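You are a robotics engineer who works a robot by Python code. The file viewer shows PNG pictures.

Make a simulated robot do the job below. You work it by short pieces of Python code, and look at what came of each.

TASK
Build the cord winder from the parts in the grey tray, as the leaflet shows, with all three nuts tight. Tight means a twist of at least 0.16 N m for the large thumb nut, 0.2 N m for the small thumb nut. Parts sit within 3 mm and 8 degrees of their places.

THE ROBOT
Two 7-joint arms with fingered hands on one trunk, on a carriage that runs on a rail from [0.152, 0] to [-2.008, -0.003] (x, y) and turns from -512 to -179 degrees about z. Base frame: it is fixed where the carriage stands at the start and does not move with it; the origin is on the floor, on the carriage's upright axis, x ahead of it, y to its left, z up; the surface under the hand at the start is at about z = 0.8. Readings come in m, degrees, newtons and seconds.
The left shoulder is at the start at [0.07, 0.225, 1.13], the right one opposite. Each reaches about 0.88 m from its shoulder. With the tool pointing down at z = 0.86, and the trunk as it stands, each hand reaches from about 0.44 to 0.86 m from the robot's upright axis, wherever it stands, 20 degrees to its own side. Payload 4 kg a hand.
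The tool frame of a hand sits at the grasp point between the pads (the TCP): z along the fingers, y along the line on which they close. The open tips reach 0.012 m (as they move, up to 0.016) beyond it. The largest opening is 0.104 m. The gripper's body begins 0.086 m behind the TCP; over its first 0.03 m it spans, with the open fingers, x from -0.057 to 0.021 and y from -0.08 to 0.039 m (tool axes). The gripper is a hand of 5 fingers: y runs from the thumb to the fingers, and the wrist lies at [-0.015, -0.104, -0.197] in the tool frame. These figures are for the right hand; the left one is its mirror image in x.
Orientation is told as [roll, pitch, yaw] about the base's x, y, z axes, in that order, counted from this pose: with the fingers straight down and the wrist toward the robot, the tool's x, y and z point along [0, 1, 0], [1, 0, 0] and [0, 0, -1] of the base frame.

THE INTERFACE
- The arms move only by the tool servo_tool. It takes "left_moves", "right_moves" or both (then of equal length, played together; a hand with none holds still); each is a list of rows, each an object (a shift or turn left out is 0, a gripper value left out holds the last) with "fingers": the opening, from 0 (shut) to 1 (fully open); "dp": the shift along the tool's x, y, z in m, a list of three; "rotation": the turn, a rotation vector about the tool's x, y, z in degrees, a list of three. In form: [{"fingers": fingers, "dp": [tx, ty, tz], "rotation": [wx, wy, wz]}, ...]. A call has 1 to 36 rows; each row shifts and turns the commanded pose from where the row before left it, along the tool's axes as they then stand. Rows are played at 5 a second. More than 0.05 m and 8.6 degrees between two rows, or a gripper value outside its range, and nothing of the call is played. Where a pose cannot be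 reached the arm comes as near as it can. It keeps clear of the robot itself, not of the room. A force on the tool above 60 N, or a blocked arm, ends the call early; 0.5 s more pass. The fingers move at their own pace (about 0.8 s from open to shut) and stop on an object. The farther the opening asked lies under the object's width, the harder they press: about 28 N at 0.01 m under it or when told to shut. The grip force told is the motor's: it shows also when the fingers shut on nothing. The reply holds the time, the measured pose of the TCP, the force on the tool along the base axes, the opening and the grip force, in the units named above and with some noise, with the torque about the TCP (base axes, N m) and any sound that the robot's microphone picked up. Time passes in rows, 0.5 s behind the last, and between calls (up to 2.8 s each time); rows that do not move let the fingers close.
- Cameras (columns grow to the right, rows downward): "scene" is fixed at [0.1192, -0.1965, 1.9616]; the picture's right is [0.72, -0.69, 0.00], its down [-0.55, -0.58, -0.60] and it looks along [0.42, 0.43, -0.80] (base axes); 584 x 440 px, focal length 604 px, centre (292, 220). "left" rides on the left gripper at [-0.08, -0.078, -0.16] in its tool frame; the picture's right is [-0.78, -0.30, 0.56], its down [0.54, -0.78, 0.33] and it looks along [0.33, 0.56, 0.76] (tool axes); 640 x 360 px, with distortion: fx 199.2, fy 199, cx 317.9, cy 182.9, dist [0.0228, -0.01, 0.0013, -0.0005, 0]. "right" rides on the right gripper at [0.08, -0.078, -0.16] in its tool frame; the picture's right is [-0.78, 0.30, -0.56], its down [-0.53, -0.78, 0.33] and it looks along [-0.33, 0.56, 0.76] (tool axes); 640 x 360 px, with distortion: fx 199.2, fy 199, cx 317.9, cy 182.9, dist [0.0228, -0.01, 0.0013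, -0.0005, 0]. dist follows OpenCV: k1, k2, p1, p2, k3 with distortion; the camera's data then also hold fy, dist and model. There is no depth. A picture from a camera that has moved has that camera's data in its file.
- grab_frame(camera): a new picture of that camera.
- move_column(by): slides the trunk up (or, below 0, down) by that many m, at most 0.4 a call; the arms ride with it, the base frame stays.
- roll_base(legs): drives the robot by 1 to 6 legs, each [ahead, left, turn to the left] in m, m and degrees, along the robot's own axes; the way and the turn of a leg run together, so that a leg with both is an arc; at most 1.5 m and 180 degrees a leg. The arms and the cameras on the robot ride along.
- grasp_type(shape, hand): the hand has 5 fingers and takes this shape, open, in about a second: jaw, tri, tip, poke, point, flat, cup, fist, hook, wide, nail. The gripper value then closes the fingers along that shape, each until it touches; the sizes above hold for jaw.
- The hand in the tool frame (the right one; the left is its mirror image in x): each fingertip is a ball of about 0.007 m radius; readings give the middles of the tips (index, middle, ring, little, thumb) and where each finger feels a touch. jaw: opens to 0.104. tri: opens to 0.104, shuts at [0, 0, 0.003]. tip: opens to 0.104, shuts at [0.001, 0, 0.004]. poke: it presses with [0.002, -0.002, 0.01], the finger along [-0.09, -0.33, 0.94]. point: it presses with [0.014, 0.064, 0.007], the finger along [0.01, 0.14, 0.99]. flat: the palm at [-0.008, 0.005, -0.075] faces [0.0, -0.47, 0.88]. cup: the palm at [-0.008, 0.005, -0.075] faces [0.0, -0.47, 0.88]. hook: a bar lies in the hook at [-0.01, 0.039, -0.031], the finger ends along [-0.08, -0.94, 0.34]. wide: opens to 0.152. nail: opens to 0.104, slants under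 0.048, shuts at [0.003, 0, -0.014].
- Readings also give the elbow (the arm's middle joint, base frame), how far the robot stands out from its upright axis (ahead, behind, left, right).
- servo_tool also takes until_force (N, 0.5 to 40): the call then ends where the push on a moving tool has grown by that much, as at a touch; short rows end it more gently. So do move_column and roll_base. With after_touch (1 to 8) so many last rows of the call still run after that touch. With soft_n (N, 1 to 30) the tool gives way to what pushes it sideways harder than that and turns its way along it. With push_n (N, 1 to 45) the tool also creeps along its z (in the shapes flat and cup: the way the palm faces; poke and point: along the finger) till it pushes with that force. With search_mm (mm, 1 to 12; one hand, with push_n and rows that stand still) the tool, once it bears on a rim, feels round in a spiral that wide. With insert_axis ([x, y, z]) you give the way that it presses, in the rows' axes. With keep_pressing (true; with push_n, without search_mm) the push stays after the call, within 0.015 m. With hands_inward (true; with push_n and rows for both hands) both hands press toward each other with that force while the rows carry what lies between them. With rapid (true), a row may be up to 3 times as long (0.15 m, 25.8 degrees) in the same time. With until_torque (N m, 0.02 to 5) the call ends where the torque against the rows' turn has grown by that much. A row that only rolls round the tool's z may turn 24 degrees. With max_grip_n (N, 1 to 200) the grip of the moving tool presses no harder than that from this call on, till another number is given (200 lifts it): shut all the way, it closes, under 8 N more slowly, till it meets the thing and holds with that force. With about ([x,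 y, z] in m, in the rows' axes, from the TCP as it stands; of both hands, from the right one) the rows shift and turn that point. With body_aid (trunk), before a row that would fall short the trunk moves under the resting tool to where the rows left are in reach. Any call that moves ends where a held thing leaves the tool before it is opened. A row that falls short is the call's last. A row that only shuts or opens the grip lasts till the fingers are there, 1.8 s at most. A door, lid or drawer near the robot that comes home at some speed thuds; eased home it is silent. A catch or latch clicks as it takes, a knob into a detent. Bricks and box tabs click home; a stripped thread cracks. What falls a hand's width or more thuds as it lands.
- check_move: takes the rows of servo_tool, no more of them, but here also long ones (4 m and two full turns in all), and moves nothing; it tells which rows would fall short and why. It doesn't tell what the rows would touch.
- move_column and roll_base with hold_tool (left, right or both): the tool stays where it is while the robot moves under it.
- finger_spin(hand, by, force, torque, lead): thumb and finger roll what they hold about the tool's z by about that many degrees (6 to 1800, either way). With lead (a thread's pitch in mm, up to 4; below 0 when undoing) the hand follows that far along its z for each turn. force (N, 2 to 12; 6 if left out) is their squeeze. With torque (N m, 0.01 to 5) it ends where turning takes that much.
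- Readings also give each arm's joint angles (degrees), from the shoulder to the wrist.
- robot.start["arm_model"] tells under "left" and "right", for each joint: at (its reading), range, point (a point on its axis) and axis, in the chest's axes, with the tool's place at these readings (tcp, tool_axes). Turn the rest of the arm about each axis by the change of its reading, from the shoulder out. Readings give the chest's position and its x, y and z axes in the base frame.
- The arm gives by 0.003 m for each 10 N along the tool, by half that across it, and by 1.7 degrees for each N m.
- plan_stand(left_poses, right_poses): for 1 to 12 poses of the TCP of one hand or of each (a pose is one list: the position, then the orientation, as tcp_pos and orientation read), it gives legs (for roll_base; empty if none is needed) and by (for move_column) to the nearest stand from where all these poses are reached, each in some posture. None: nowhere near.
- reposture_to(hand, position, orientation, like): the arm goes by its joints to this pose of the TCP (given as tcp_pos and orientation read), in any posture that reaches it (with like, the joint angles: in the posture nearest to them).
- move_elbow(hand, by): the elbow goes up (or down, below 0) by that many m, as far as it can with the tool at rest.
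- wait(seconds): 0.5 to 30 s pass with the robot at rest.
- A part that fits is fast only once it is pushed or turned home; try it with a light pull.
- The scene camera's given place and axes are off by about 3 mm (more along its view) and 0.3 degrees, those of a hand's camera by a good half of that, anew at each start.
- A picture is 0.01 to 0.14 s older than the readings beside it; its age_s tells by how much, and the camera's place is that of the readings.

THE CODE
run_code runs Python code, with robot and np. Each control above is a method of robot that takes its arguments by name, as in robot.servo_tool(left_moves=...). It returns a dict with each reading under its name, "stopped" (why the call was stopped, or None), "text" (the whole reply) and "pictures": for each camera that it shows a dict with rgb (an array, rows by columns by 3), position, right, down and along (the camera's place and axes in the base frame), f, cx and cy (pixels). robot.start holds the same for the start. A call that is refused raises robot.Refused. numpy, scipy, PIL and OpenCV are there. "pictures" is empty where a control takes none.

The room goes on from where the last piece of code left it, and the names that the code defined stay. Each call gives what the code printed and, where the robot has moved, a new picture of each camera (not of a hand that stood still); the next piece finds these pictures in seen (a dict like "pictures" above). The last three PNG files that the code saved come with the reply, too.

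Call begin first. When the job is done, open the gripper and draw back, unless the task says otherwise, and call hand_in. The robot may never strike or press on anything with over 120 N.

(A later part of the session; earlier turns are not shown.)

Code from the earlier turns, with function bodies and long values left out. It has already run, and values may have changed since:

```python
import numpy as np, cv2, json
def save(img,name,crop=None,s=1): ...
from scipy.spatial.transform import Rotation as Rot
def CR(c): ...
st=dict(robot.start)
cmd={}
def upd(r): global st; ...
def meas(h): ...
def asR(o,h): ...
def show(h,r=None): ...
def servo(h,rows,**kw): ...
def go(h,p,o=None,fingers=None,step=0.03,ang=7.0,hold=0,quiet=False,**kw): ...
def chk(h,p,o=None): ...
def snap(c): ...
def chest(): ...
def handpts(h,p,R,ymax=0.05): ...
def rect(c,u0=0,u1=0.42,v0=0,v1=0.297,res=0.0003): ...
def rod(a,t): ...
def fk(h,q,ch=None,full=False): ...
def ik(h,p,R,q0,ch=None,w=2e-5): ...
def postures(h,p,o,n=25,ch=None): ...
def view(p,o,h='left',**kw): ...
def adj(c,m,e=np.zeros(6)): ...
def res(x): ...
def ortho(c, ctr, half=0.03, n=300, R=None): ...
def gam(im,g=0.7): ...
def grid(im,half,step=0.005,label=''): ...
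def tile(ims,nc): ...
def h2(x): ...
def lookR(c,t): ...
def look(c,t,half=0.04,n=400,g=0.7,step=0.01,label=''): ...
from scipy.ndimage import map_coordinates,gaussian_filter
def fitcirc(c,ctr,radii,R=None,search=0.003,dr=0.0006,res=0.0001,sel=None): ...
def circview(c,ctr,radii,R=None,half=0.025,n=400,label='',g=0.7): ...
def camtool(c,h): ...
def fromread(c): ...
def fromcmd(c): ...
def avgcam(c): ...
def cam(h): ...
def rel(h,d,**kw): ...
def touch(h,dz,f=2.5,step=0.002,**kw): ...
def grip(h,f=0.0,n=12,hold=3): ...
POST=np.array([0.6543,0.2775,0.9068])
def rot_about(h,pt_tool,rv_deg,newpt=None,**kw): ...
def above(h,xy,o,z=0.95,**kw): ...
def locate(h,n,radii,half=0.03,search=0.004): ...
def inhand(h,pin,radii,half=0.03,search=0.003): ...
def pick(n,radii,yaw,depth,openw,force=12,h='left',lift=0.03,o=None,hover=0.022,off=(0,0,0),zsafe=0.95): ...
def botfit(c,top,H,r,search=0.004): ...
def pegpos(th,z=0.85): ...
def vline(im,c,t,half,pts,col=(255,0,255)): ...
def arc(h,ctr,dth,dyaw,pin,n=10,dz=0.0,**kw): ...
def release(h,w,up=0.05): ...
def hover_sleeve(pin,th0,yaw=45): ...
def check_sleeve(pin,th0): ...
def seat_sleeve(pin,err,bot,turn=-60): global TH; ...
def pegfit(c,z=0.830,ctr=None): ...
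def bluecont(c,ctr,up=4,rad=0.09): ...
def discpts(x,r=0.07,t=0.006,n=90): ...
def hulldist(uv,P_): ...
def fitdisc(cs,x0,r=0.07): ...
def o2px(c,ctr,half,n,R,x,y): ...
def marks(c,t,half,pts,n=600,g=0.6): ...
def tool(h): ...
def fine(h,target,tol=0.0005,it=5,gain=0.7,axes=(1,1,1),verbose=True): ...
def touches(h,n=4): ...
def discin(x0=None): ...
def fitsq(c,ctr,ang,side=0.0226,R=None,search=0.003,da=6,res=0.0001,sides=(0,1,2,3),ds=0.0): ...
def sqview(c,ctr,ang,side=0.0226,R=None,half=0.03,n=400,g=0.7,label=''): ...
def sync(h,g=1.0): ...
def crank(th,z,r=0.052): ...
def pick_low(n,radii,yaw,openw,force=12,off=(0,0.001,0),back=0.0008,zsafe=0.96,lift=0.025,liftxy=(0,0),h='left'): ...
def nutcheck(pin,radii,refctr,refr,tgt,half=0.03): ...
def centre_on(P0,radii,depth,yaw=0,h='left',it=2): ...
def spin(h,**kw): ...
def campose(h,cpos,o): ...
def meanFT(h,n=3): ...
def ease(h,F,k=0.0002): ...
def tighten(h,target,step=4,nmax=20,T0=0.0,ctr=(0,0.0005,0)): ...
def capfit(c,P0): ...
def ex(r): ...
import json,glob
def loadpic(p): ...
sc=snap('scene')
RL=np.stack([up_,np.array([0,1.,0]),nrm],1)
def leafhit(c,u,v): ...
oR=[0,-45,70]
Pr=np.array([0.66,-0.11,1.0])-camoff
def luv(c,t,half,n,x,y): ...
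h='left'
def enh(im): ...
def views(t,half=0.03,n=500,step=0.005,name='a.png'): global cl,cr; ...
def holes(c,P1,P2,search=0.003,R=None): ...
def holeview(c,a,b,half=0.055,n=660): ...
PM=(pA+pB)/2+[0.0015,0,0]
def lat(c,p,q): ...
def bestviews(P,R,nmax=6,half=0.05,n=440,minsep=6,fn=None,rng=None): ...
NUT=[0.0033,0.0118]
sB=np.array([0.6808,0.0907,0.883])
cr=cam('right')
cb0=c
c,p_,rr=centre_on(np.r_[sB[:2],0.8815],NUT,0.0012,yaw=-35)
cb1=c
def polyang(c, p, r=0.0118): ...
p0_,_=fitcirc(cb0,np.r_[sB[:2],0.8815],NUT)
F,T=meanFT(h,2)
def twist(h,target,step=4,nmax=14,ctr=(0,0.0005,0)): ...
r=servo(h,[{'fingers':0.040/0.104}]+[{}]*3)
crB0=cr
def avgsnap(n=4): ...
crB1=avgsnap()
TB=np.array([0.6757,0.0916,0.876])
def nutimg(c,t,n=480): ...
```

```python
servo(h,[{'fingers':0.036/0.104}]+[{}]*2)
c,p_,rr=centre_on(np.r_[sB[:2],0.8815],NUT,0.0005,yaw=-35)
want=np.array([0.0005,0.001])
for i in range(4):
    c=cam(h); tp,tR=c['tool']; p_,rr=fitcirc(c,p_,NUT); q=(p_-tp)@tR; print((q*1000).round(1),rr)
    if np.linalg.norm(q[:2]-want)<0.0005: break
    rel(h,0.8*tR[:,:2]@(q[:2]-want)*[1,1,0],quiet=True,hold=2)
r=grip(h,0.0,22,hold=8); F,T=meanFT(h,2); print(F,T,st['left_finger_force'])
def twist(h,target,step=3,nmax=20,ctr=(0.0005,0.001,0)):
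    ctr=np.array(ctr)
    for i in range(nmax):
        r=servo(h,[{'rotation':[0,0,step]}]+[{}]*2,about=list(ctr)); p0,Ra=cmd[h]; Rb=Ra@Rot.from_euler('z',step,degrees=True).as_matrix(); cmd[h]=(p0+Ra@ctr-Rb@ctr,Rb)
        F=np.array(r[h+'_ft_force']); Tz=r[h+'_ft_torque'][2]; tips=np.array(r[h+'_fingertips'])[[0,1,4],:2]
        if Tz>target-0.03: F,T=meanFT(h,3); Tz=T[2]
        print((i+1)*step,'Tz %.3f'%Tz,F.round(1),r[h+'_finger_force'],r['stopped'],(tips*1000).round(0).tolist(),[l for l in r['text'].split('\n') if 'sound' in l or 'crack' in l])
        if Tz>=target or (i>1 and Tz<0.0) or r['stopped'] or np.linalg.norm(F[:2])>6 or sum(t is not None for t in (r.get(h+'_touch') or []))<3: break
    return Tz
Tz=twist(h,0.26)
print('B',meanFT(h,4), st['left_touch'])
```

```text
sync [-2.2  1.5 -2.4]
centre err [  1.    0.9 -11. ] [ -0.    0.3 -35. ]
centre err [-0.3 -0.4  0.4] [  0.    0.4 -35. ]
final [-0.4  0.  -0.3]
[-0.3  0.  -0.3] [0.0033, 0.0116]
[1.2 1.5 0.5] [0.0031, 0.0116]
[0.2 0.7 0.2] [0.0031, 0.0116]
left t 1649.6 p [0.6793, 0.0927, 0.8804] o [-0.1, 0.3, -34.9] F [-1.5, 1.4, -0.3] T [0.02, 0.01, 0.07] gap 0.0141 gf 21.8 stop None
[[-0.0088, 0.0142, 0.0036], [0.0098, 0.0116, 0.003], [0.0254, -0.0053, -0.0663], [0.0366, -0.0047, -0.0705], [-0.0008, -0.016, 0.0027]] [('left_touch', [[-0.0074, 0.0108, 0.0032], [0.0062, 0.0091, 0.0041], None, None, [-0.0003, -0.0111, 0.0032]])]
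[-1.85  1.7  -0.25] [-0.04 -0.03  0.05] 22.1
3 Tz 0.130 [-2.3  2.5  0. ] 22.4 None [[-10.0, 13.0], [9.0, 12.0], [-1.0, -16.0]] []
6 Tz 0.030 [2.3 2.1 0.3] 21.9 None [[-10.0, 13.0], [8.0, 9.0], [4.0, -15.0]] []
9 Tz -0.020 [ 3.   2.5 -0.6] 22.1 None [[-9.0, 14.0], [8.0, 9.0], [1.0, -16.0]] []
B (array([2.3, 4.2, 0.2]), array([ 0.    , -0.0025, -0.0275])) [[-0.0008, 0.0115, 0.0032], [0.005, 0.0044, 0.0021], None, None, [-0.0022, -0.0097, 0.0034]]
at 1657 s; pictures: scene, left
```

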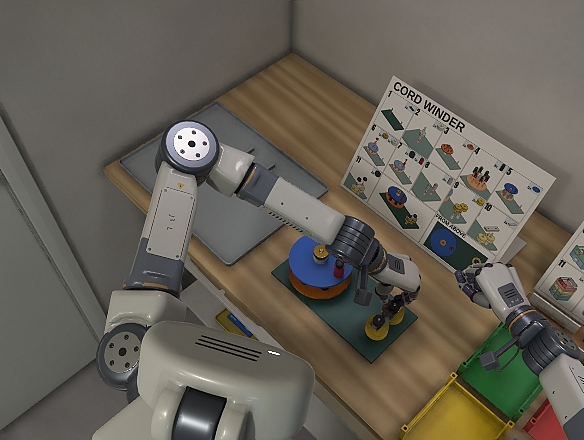

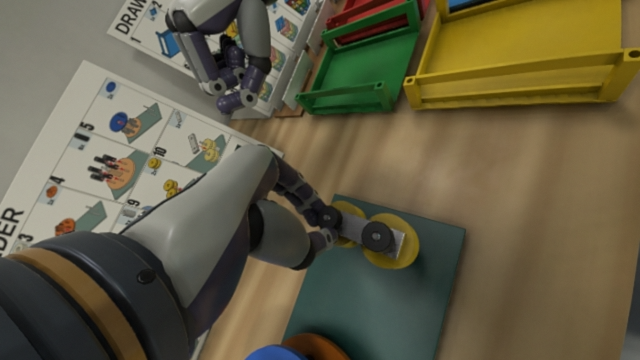

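```python
r=servo(h,[{'fingers':0.036/0.104}]+[{}]*3); show(h,r)
def centre_fine(s,yaw,want=(0.0003,0.001),depth=0.001):
    go(h,cmd[h][0],[0,0,yaw],quiet=True,hold=2); p_=np.r_[s[:2],0.8815]; want=np.r_[want,-depth]
    for i in range(5):
        c=cam(h); tp,tR=c['tool']; p_,rr=fitcirc(c,p_,NUT); q=(p_-tp)@tR; print((q*1000).round(1),rr)
        if np.linalg.norm((q-want)[:2])<0.0005 and abs((q-want)[2])<0.0012: break
        rel(h,0.8*tR@(q-want),quiet=True,hold=2)
centre_fine(sB,-50)
r=grip(h,0.0,22,hold=8); F,T=meanFT(h,2); print(F,T,st['left_finger_force'])
Tz=twist(h,0.26,nmax=12)
print('B',meanFT(h,4), st['left_touch'])
```

```text
left t 1659.0 p [0.6826, 0.0943, 0.8803] o [0.4, 0.0, -44.1] F [0.2, -0.6, 0.4] T [0.0, 0.01, 0.02] gap 0.0368 gf 0.2 stop None
[-0.5  1.2 -0.3] [0.0033, 0.0114]
[ 0.5  1.  -1.7] [0.0031, 0.0114]
left t 1663.0 p [0.6799, 0.0918, 0.8798] o [0.2, 0.1, -49.9] F [1.1, 0.4, 1.3] T [-0.03, 0.01, 0.02] gap 0.0115 gf 15.4 stop None
[[-0.0084, 0.0137, 0.0048], [0.0091, 0.0122, 0.0041], [0.0249, -0.0034, -0.0647], [0.0374, -0.0055, -0.0709], [0.0012, -0.0165, 0.0033]] [('left_touch', [[-0.008, 0.0093, 0.0041], [0.0071, 0.0086, 0.0043], None, None, [-0.0013, -0.0115, 0.003]])]
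[-0.2   0.35 -0.15] [-0.05   0.005 -0.005] 15.9
3 Tz 0.020 [-0.2  2.1  0. ] 15.2 None [[-8.0, 14.0], [9.0, 12.0], [0.0, -16.0]] []
6 Tz 0.010 [-0.5  0.8  0.2] 15.9 None [[-8.0, 14.0], [9.0, 12.0], [-1.0, -16.0]] []
9 Tz 0.070 [-0.3  1.2  0. ] 22.1 None [[-8.0, 15.0], [8.0, 11.0], [-1.0, -16.0]] []
12 Tz 0.190 [ 0.7  1.4 -0.4] 22.0 None [[-10.0, 14.0], [7.0, 11.0], [-3.0, -16.0]] []
15 Tz 0.190 [ 2.   0.7 -0.4] 21.5 None [[-8.0, 15.0], [8.0, 10.0], [-3.0, -16.0]] []
18 Tz 0.230 [ 0.5 -0.8 -0.7] 21.7 None [[-8.0, 15.0], [8.0, 10.0], [-3.0, -16.0]] []
21 Tz 0.270 [1. 1. 0.] 22.1 None [[-8.0, 15.0], [8.0, 10.0], [-2.0, -15.0]] []
B (array([1.1  , 1.475, 0.075]), array([-0.01  , -0.0025,  0.2825])) [[-0.0079, 0.0104, 0.0052], [0.0044, 0.0074, 0.0033], None, None, [0.0013, -0.0105, 0.0029]]
at 1676 s; pictures: scene, left
```

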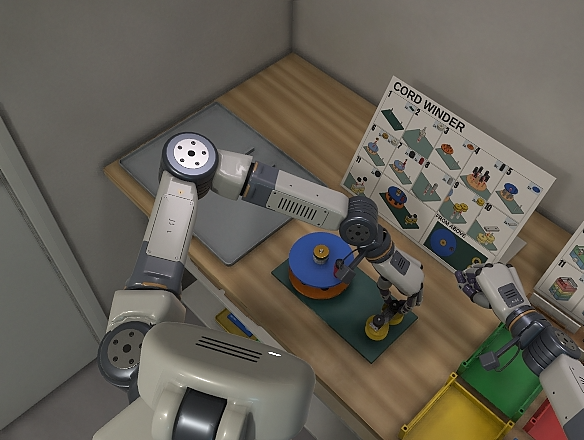

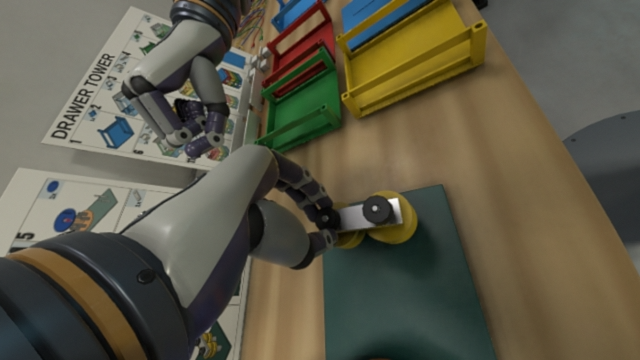

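```python
r=servo(h,[{'fingers':0.040/0.104}]+[{}]*3); show(h,r); print(ex(r))
rel(h,[0,0,0.10],step=0.012,hold=1,quiet=True)
go(h,[0.66,0.14,0.985],[0,0,-45],fingers=0.9,hold=3)
cl=cam('left'); cr=cam('right'); FV=[cl]
a=look(cr,[0.654,0.19,0.86],0.10,700,step=0.01); b=look(cl,[0.654,0.19,0.86],0.15,700,step=0.01)
save(tile([a,b],2),'a.png')
ims=bestviews(leafhit(sc,455,255),RL,2,0.075,n=600)+bestviews(leafhit(sc,398,205),RL,2,0.06,n=600)
save(tile(ims,2),'b.png')
```

```text
left t 1678.0 p [0.6804, 0.0903, 0.8809] o [0.1, -0.1, -71.2] F [-0.5, -0.3, -1.0] T [-0.02, -0.02, 0.01] gap 0.0401 gf 0.1 stop None
[]
left t 1682.5 p [0.6603, 0.1399, 0.9853] o [0.0, 0.2, -44.8] F [0.0, -0.1, 0.5] T [-0.02, 0.01, 0.03] gap 0.0918 gf 0.0 stop None
pics/1230_left.json 95 [520.  38.]
pics/036_left.json 85 [508. 267.]
pics/856_left.json 428 [538.  34.]
pics/854_left.json 333 [536.  63.]
at 1683 s; pictures: scene, left, a.png, b.png
```

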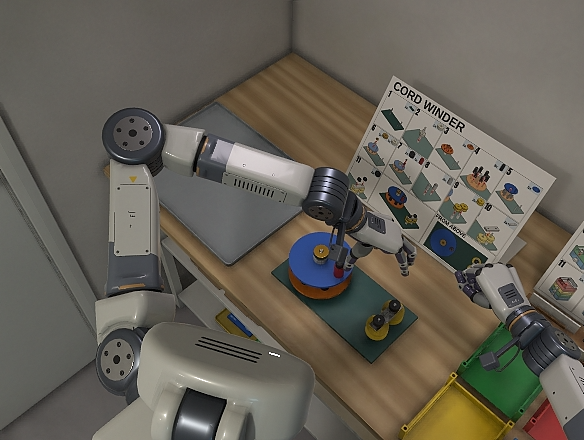

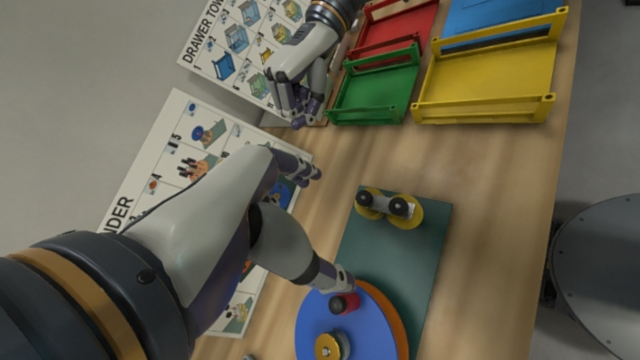

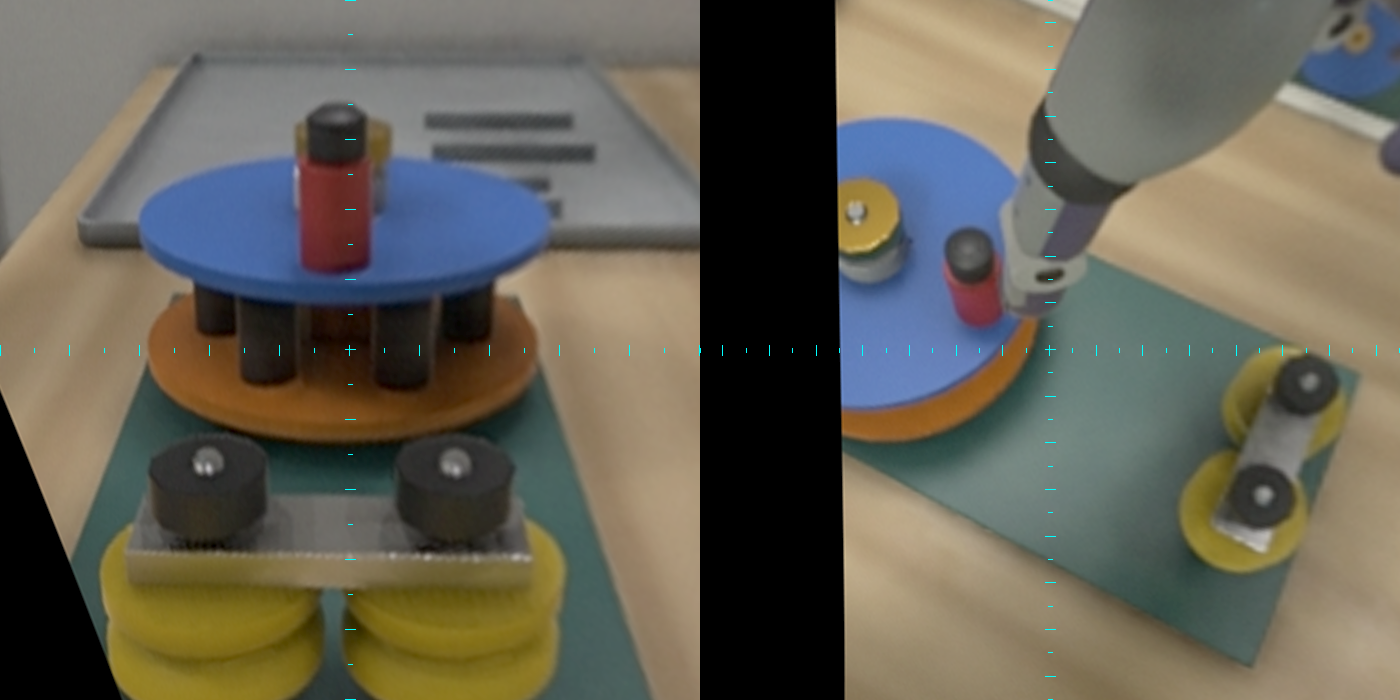

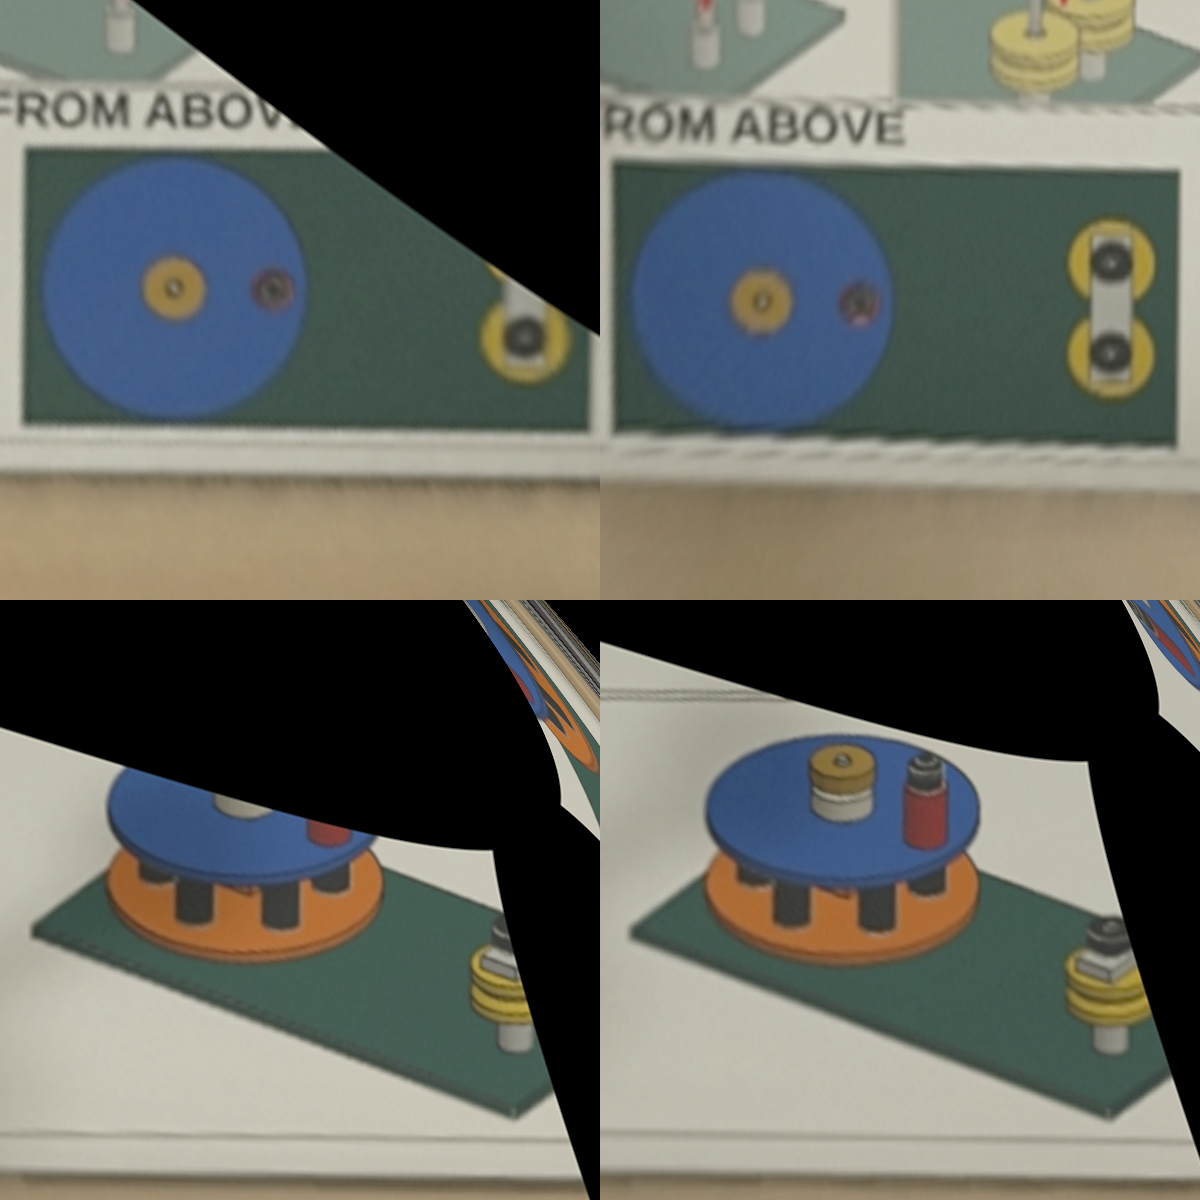

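```python
go(h,[0.62,0.42,1.05],[0,0,-20],fingers=1.0,hold=1)
go('right',[0.75,0.07,0.975],[0,-45,62],quiet=True)
go('right',[0.72,0.13,0.965],[0,-45,55],hold=3)
cr=cam('right')
old=None
for p in sorted(glob.glob('pics/*_right.json'),key=lambda s:int(s[5:].split('_')[0])):
    d=json.load(open(p))
    if np.linalg.norm(np.array(d['position'])-cr['raw']['position'])<0.004:
        n_=int(p[5:].split('_')[0]); old=(old or [])+[p]
print(len(old),old[:3],old[-45:])
def pair(p):
    o_=loadpic(p); o2=dict(cr); o2['rgb']=o_['rgb']; return look(o2,[0.654,0.26,0.868],0.085,650,step=0.01)
save(tile([look(cr,[0.654,0.26,0.868],0.085,650,step=0.01)]+[pair(old[len(old)//2])],2),'a.png')
```

```text
left t 1685.1 p [0.6186, 0.4203, 1.0536] o [-0.2, -0.1, -20.0] F [-0.4, 0.8, -0.4] T [-0.03, -0.01, -0.04] gap 0.0982 gf 0.1 stop None
right t 1687.7 p [0.7198, 0.1298, 0.965] o [0.2, -44.9, 54.3] F [0.3, 1.1, 0.1] T [0.03, -0.02, 0.0] gap 0.0 gf 0.1 stop None
155 ['pics/198_right.json', 'pics/199_right.json', 'pics/203_right.json'] ['pics/733_right.json', 'pics/735_right.json', 'pics/737_right.json', 'pics/739_right.json', 'pics/740_right.json', 'pics/742_right.json', 'pics/744_right.json', 'pics/751_right.json', 'pics/753_right.json', 'pics/763_right.json', 'pics/765_right.json', 'pics/766_right.json', 'pics/768_right.json', 'pics/769_right.json', 'pics/775_right.json', 'pics/795_right.json', 'pics/807_right.json', 'pics/815_right.json', 'pics/825_right.json', 'pics/834_right.json', 'pics/835_right.json', 'pics/839_right.json', 'pics/840_right.json', 'pics/844_right.json', 'pics/853_right.json', 'pics/866_right.json', 'pics/879_right.json', 'pics/880_right.json', 'pics/882_right.json', 'pics/884_right.json', 'pics/887_right.json', 'pics/889_right.json', 'pics/891_right.json', 'pics/896_right.json',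 'pics/901_right.json', 'pics/903_right.json', 'pics/907_right.json', 'pics/908_right.json', 'pics/910_right.json', 'pics/912_right.json', 'pics/922_right.json', 'pics/923_right.json', 'pics/925_right.json', 'pics/927_right.json', 'pics/1712_right.json']
at 1688 s; pictures: scene, right, left, a.png
```

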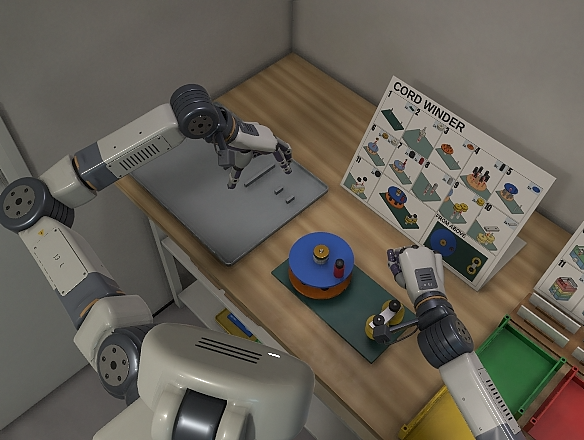

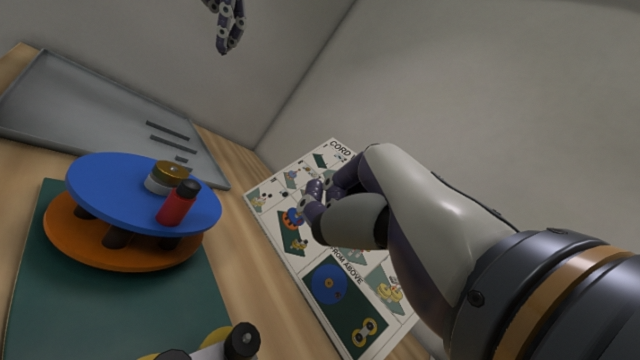

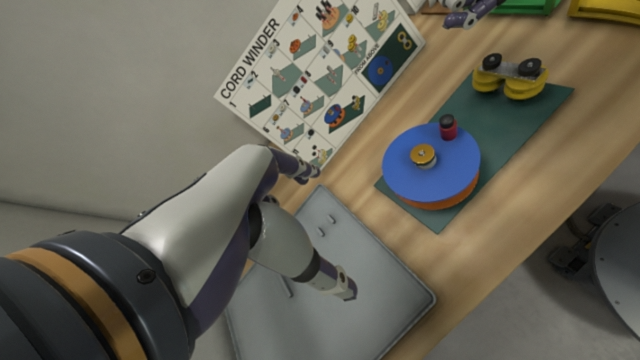

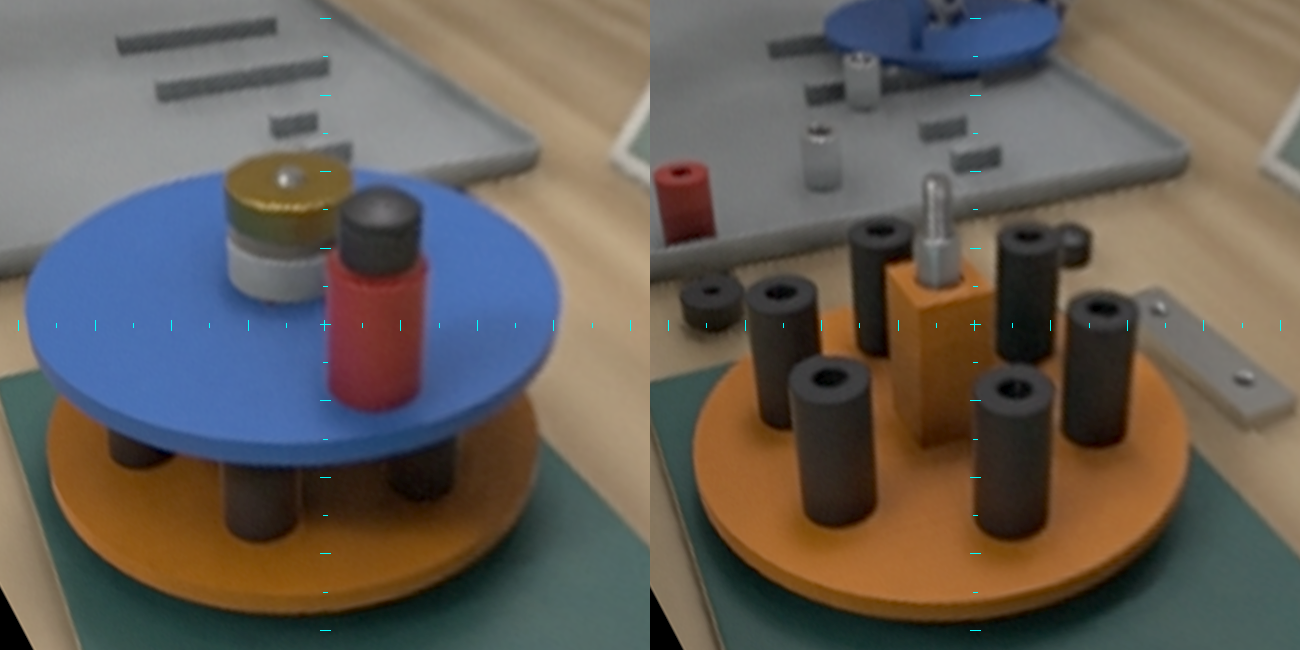

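```python
now=look(cr,[0.654,0.26,0.868],0.085,650,step=0.01); bef=pair('pics/853_right.json')
save(tile([now,bef],2),'a.png')
# crank direction and disc level from the left camera
cl=cam('left'); pc,rr=fitcirc(cl,[0.6546,0.2257,0.918],[0.0086],search=0.005); pn_,rn=fitcirc(cl,np.r_[POST[:2],0.9045],[0.0042,0.0168],search=0.005)
print(pc,pn_,'crank angle',np.degrees(np.arctan2(*(pc-pn_)[1::-1]))%360)
```

```text
[0.6513 0.2273 0.918 ] [0.6548 0.2771 0.9045] crank angle 265.9797986669984
at 1688 s; pictures: a.png
```

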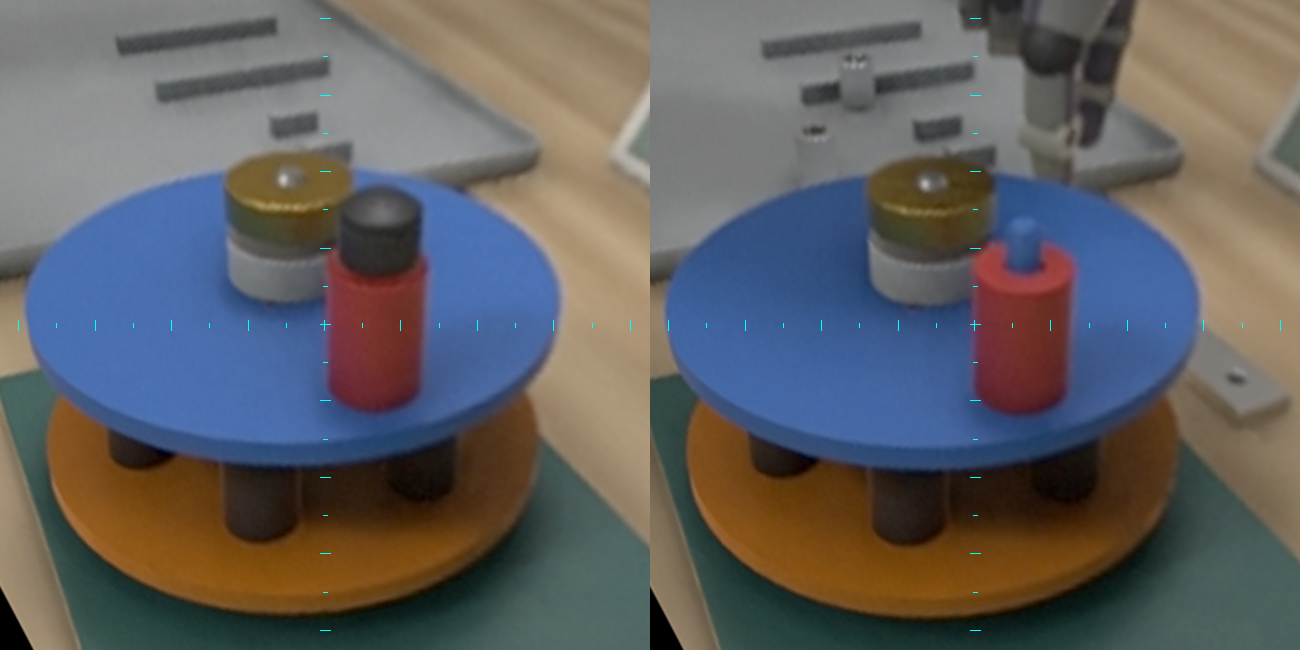

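```python
go('right',[0.75,0.07,0.975],[0,-45,62],quiet=True)
go('right',Pr,oR,hold=2,quiet=True)
go(h,[0.655,0.30,1.0],[0,0,0],quiet=True)
upd(robot.grasp_type(shape='tip',hand='left'))
go(h,[0.654,0.226,0.955],[0,0,0],fingers=0.034/0.104,hold=4); sync(h,0.7)
cr=cam('right'); cl=cam('left')
def crankview(cr):
    t=np.array([0.6535,0.2255,0.88]); return look(cr,t,0.09,900,step=0.005)
save(crankview(cr),'a.png')
pc,rr=fitcirc(cl,[0.653,0.226,0.918],[0.0086],search=0.004); rb=botfit(cl,np.r_[pc[:2],0.906],0.030,0.011); dc,rd=fitcirc(cl,np.r_[POST[:2],0.876],[0.0703],search=0.004,res=0.0002,sel=lambda t:(t>120)&(t<350)); print(pc,rb,dc,rd)
save(circview(cl,dc,rd,half=0.09,n=600),'b.png')
```

```text
left t 1694.3 p [0.6544, 0.2262, 0.9545] o [0.2, -0.2, -0.1] F [0.0, -0.6, -0.1] T [-0.01, 0.0, -0.02] gap 0.0356 gf 0.0 stop None
sync [ 0.5  0.3 -0.2]
[0.6546 0.2257 0.918 ] [0.6533 0.2248 0.876 ] [0.6539 0.2751 0.876 ] [0.0699]
at 1694 s; pictures: scene, right, left, a.png, b.png
```

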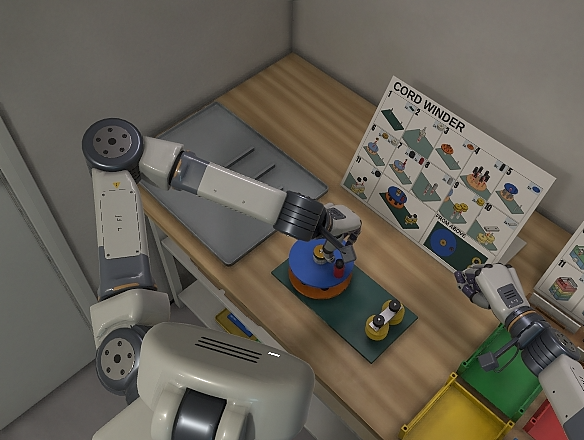

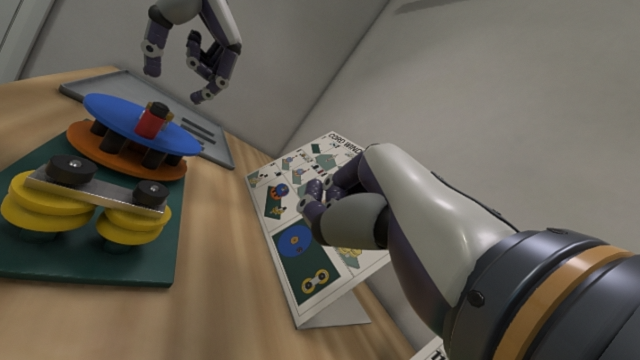

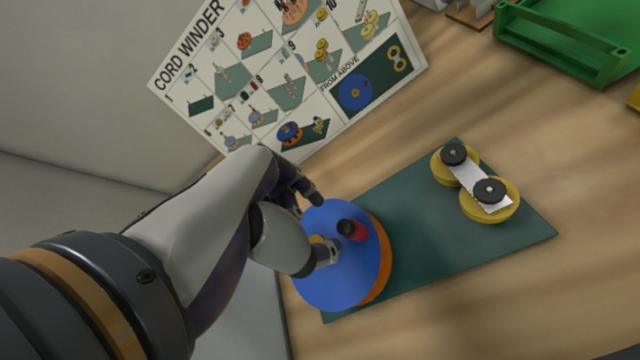

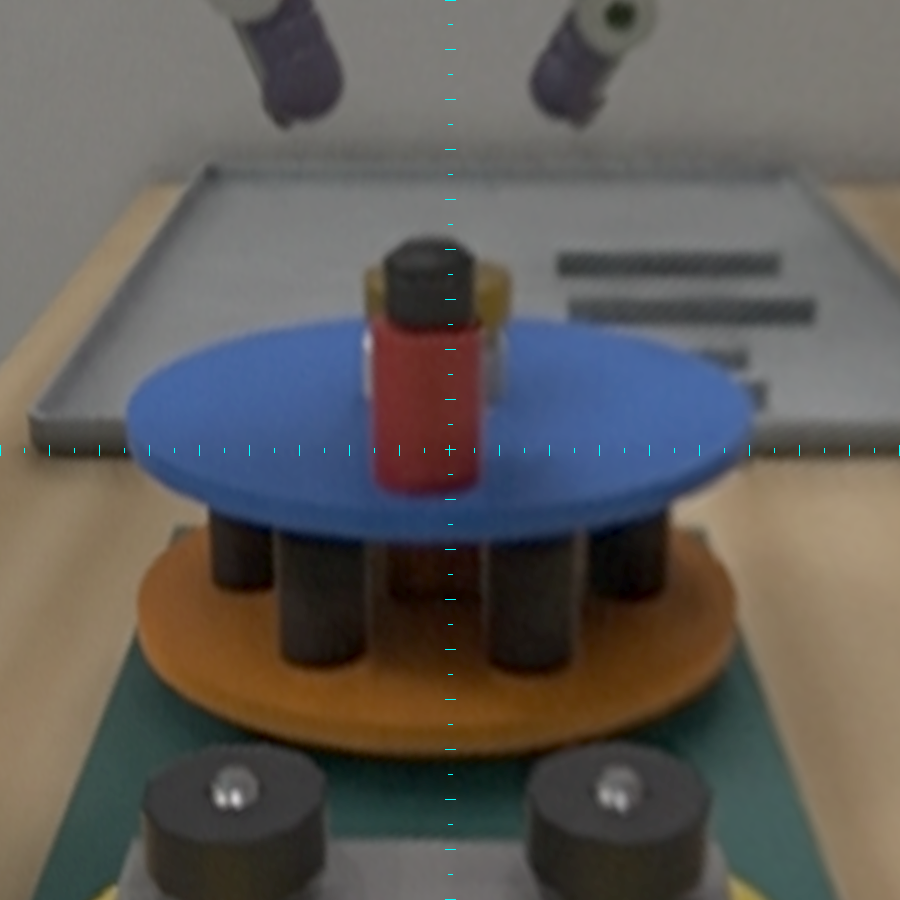

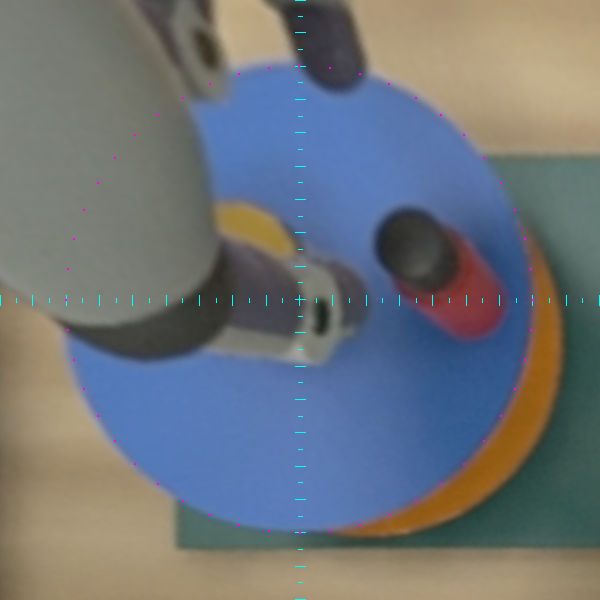

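```python
c,p_,rr=centre_on([0.6535,0.2255,0.918],[0.0087],0.001,yaw=0)
grip(h,0.0,6)
def crankx():
    cr=cam('right'); t=np.array([0.6535,0.2255,0.892]); im=ortho(cr,t,0.03,600,lookR(cr,t)).astype(float)[280:320].mean(0)
    m=(im[:,0]>1.6*im[:,1])&(im[:,0]>1.5*im[:,2]); i=np.where(m)[0]; return ((i.min()+i.max())/2-299.5)/10,(i.max()-i.min())/10
x0=crankx(); print(x0)
for i in range(3):
    x=crankx()[0]; print(x)
    if abs(x+2.3)<0.4: break
    rel(h,[0.8*(-2.3-x)/1000,0,0],hold=3,step=0.001)
r=servo(h,[{'fingers':0.034/0.104}]+[{}]*3); rel(h,[0,0,0.05],step=0.012,hold=2)
print(crankx()); save(crankview(cam('right')),'a.png')
```

```text
sync [ 0.2  0.1 -0.1]
centre err [  1.5   0.4 -11.9] [ 0.2 -0.2 -0.1]
centre err [ 0.7 -0.7  1.4] [ 0.2 -0.1 -0.1]
final [ 0.8  0.6 -0.3]
left t 1700.7 p [0.6552, 0.2264, 0.9172] o [0.2, -0.2, -0.1] F [-0.5, 1.3, 0.2] T [-0.04, 0.0, 0.04] gap 0.0152 gf 5.8 stop None
[[-0.001, 0.014, 0.0043], [0.0078, -0.0041, -0.0573], [0.0248, -0.0057, -0.0633], [0.0357, -0.0064, -0.0689], [0.0, -0.0134, 0.0035]] [('left_touch', [[-0.0029, 0.009, 0.0031], None, None, None, [-0.002, -0.0081, 0.0012]])]
(np.float64(-2.9), np.float64(21.1))
-2.9
left t 1701.6 p [0.6556, 0.2249, 0.9176] o [0.2, -0.2, -0.1] F [-1.2, 1.0, -0.3] T [0.03, 0.04, 0.03] gap 0.0147 gf 6.1 stop None
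-2.2
left t 1704.7 p [0.656, 0.2257, 0.9673] o [0.2, -0.2, -0.1] F [0.2, 0.7, -0.1] T [-0.03, 0.01, 0.0] gap 0.0368 gf 0.0 stop None
(np.float64(-2.85), np.float64(21.0))
at 1705 s; pictures: scene, left, a.png
```

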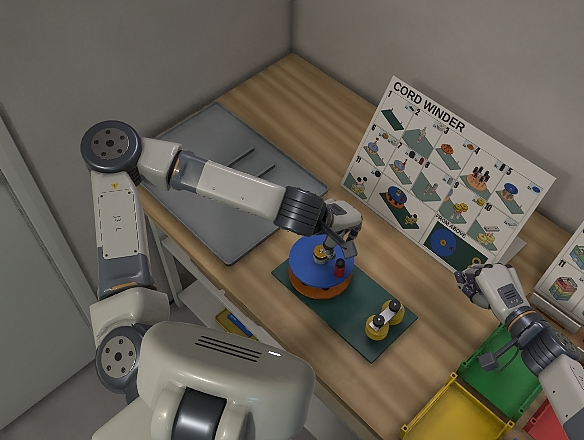

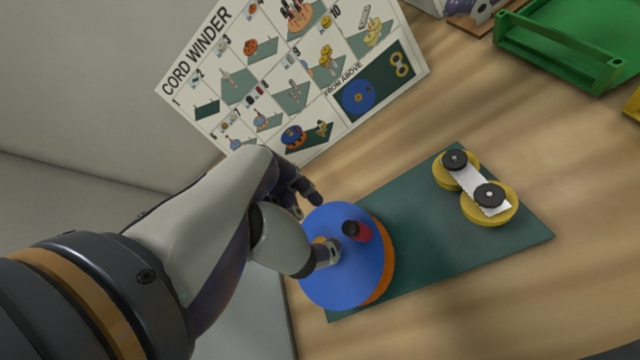

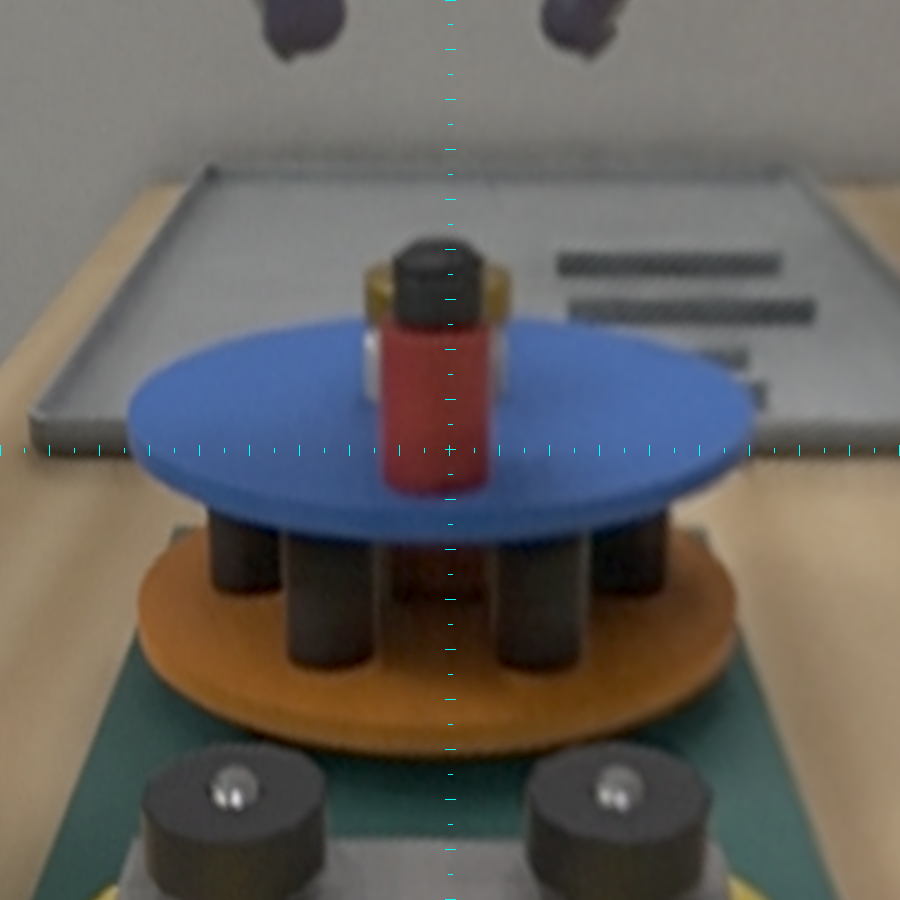

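```python
rel(h,[0,0,0.06],step=0.02,quiet=True)
go(h,[0.60,0.46,1.08],[0,0,0],quiet=True)
upd(robot.grasp_type(shape='jaw',hand='left')); servo(h,[{'fingers':1.0}]+[{}]*2)
go('right',[0.76,-0.02,1.03],[0,-35,55],quiet=True)
go('right',[0.62,-0.25,1.10],[0,0,0],quiet=True)
upd(robot.grasp_type(shape='jaw',hand='right')); servo('right',[{'fingers':1.0}]+[{}]*2)
r=upd(robot.wait(seconds=3)); show('left'); show('right'); print(ex(r))
s2=snap('scene'); s0=loadpic('pics/000_scene.json')
save(tile([s0['rgb'],s2['rgb']],2),'a.png',s=1.3)
save(look(s2,[0.654,0.2,0.85],0.18,700,step=0.02),'b.png')
```

```text
left t 1718.7 p [0.6, 0.4622, 1.0792] o [0.2, -0.2, -0.1] F [-0.1, -0.2, -0.8] T [0.04, 0.0, 0.0] gap 0.0966 gf 0.1 stop None
right t 1718.7 p [0.6148, -0.2514, 1.0996] o [0.1, -0.2, -0.5] F [-0.2, 0.0, -0.1] T [0.02, 0.0, -0.03] gap 0.0993 gf 0.1 stop None
[]
at 1719 s; pictures: scene, right, left, a.png, b.png
```

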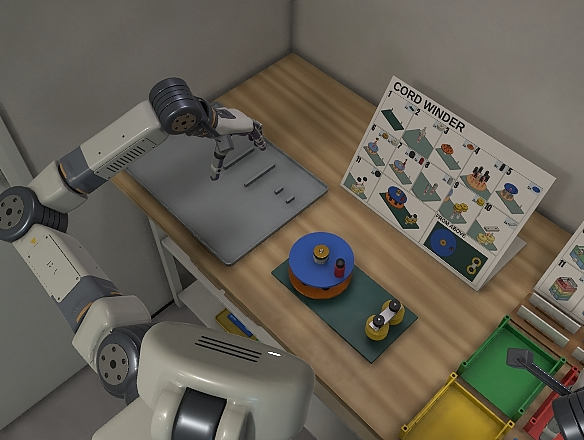

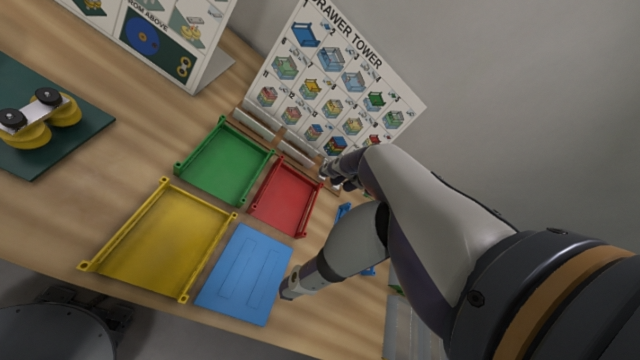

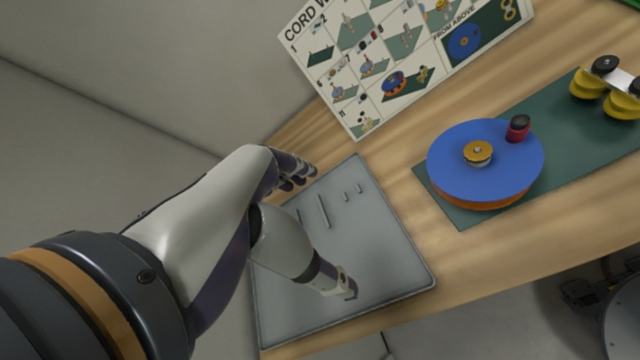

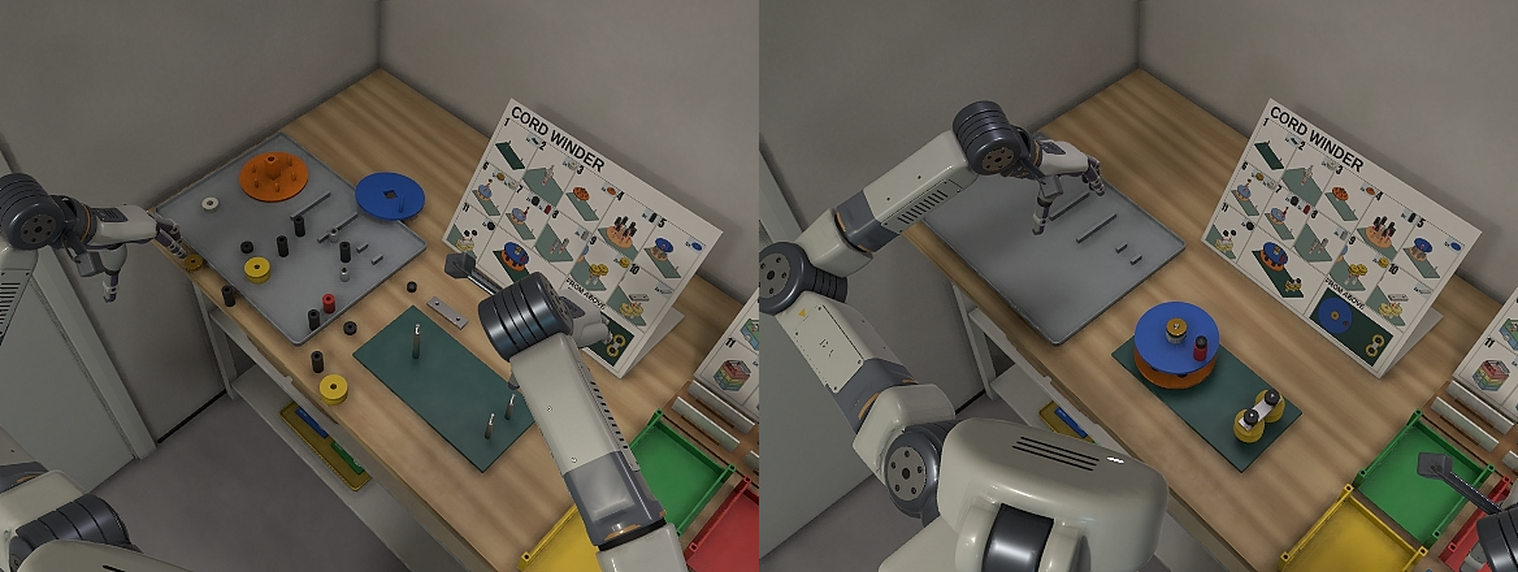

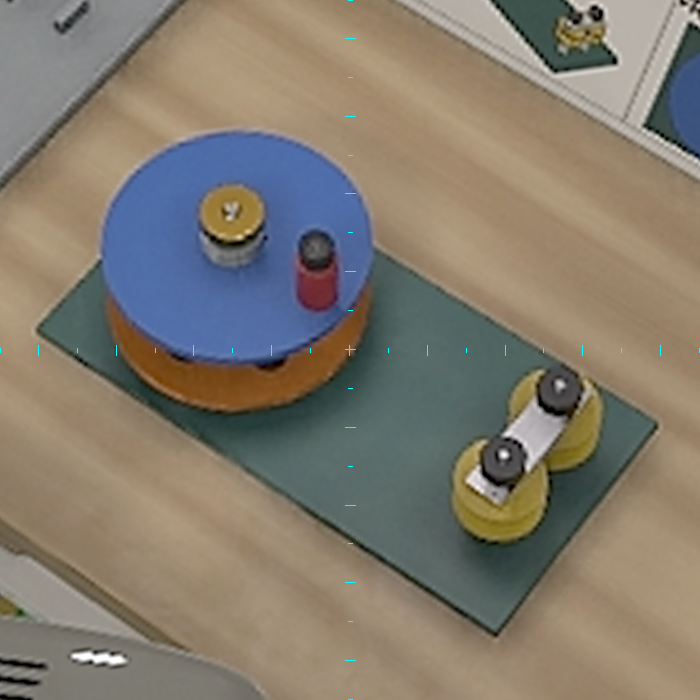

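Request:
hand_in()

```text
Handed in.
```

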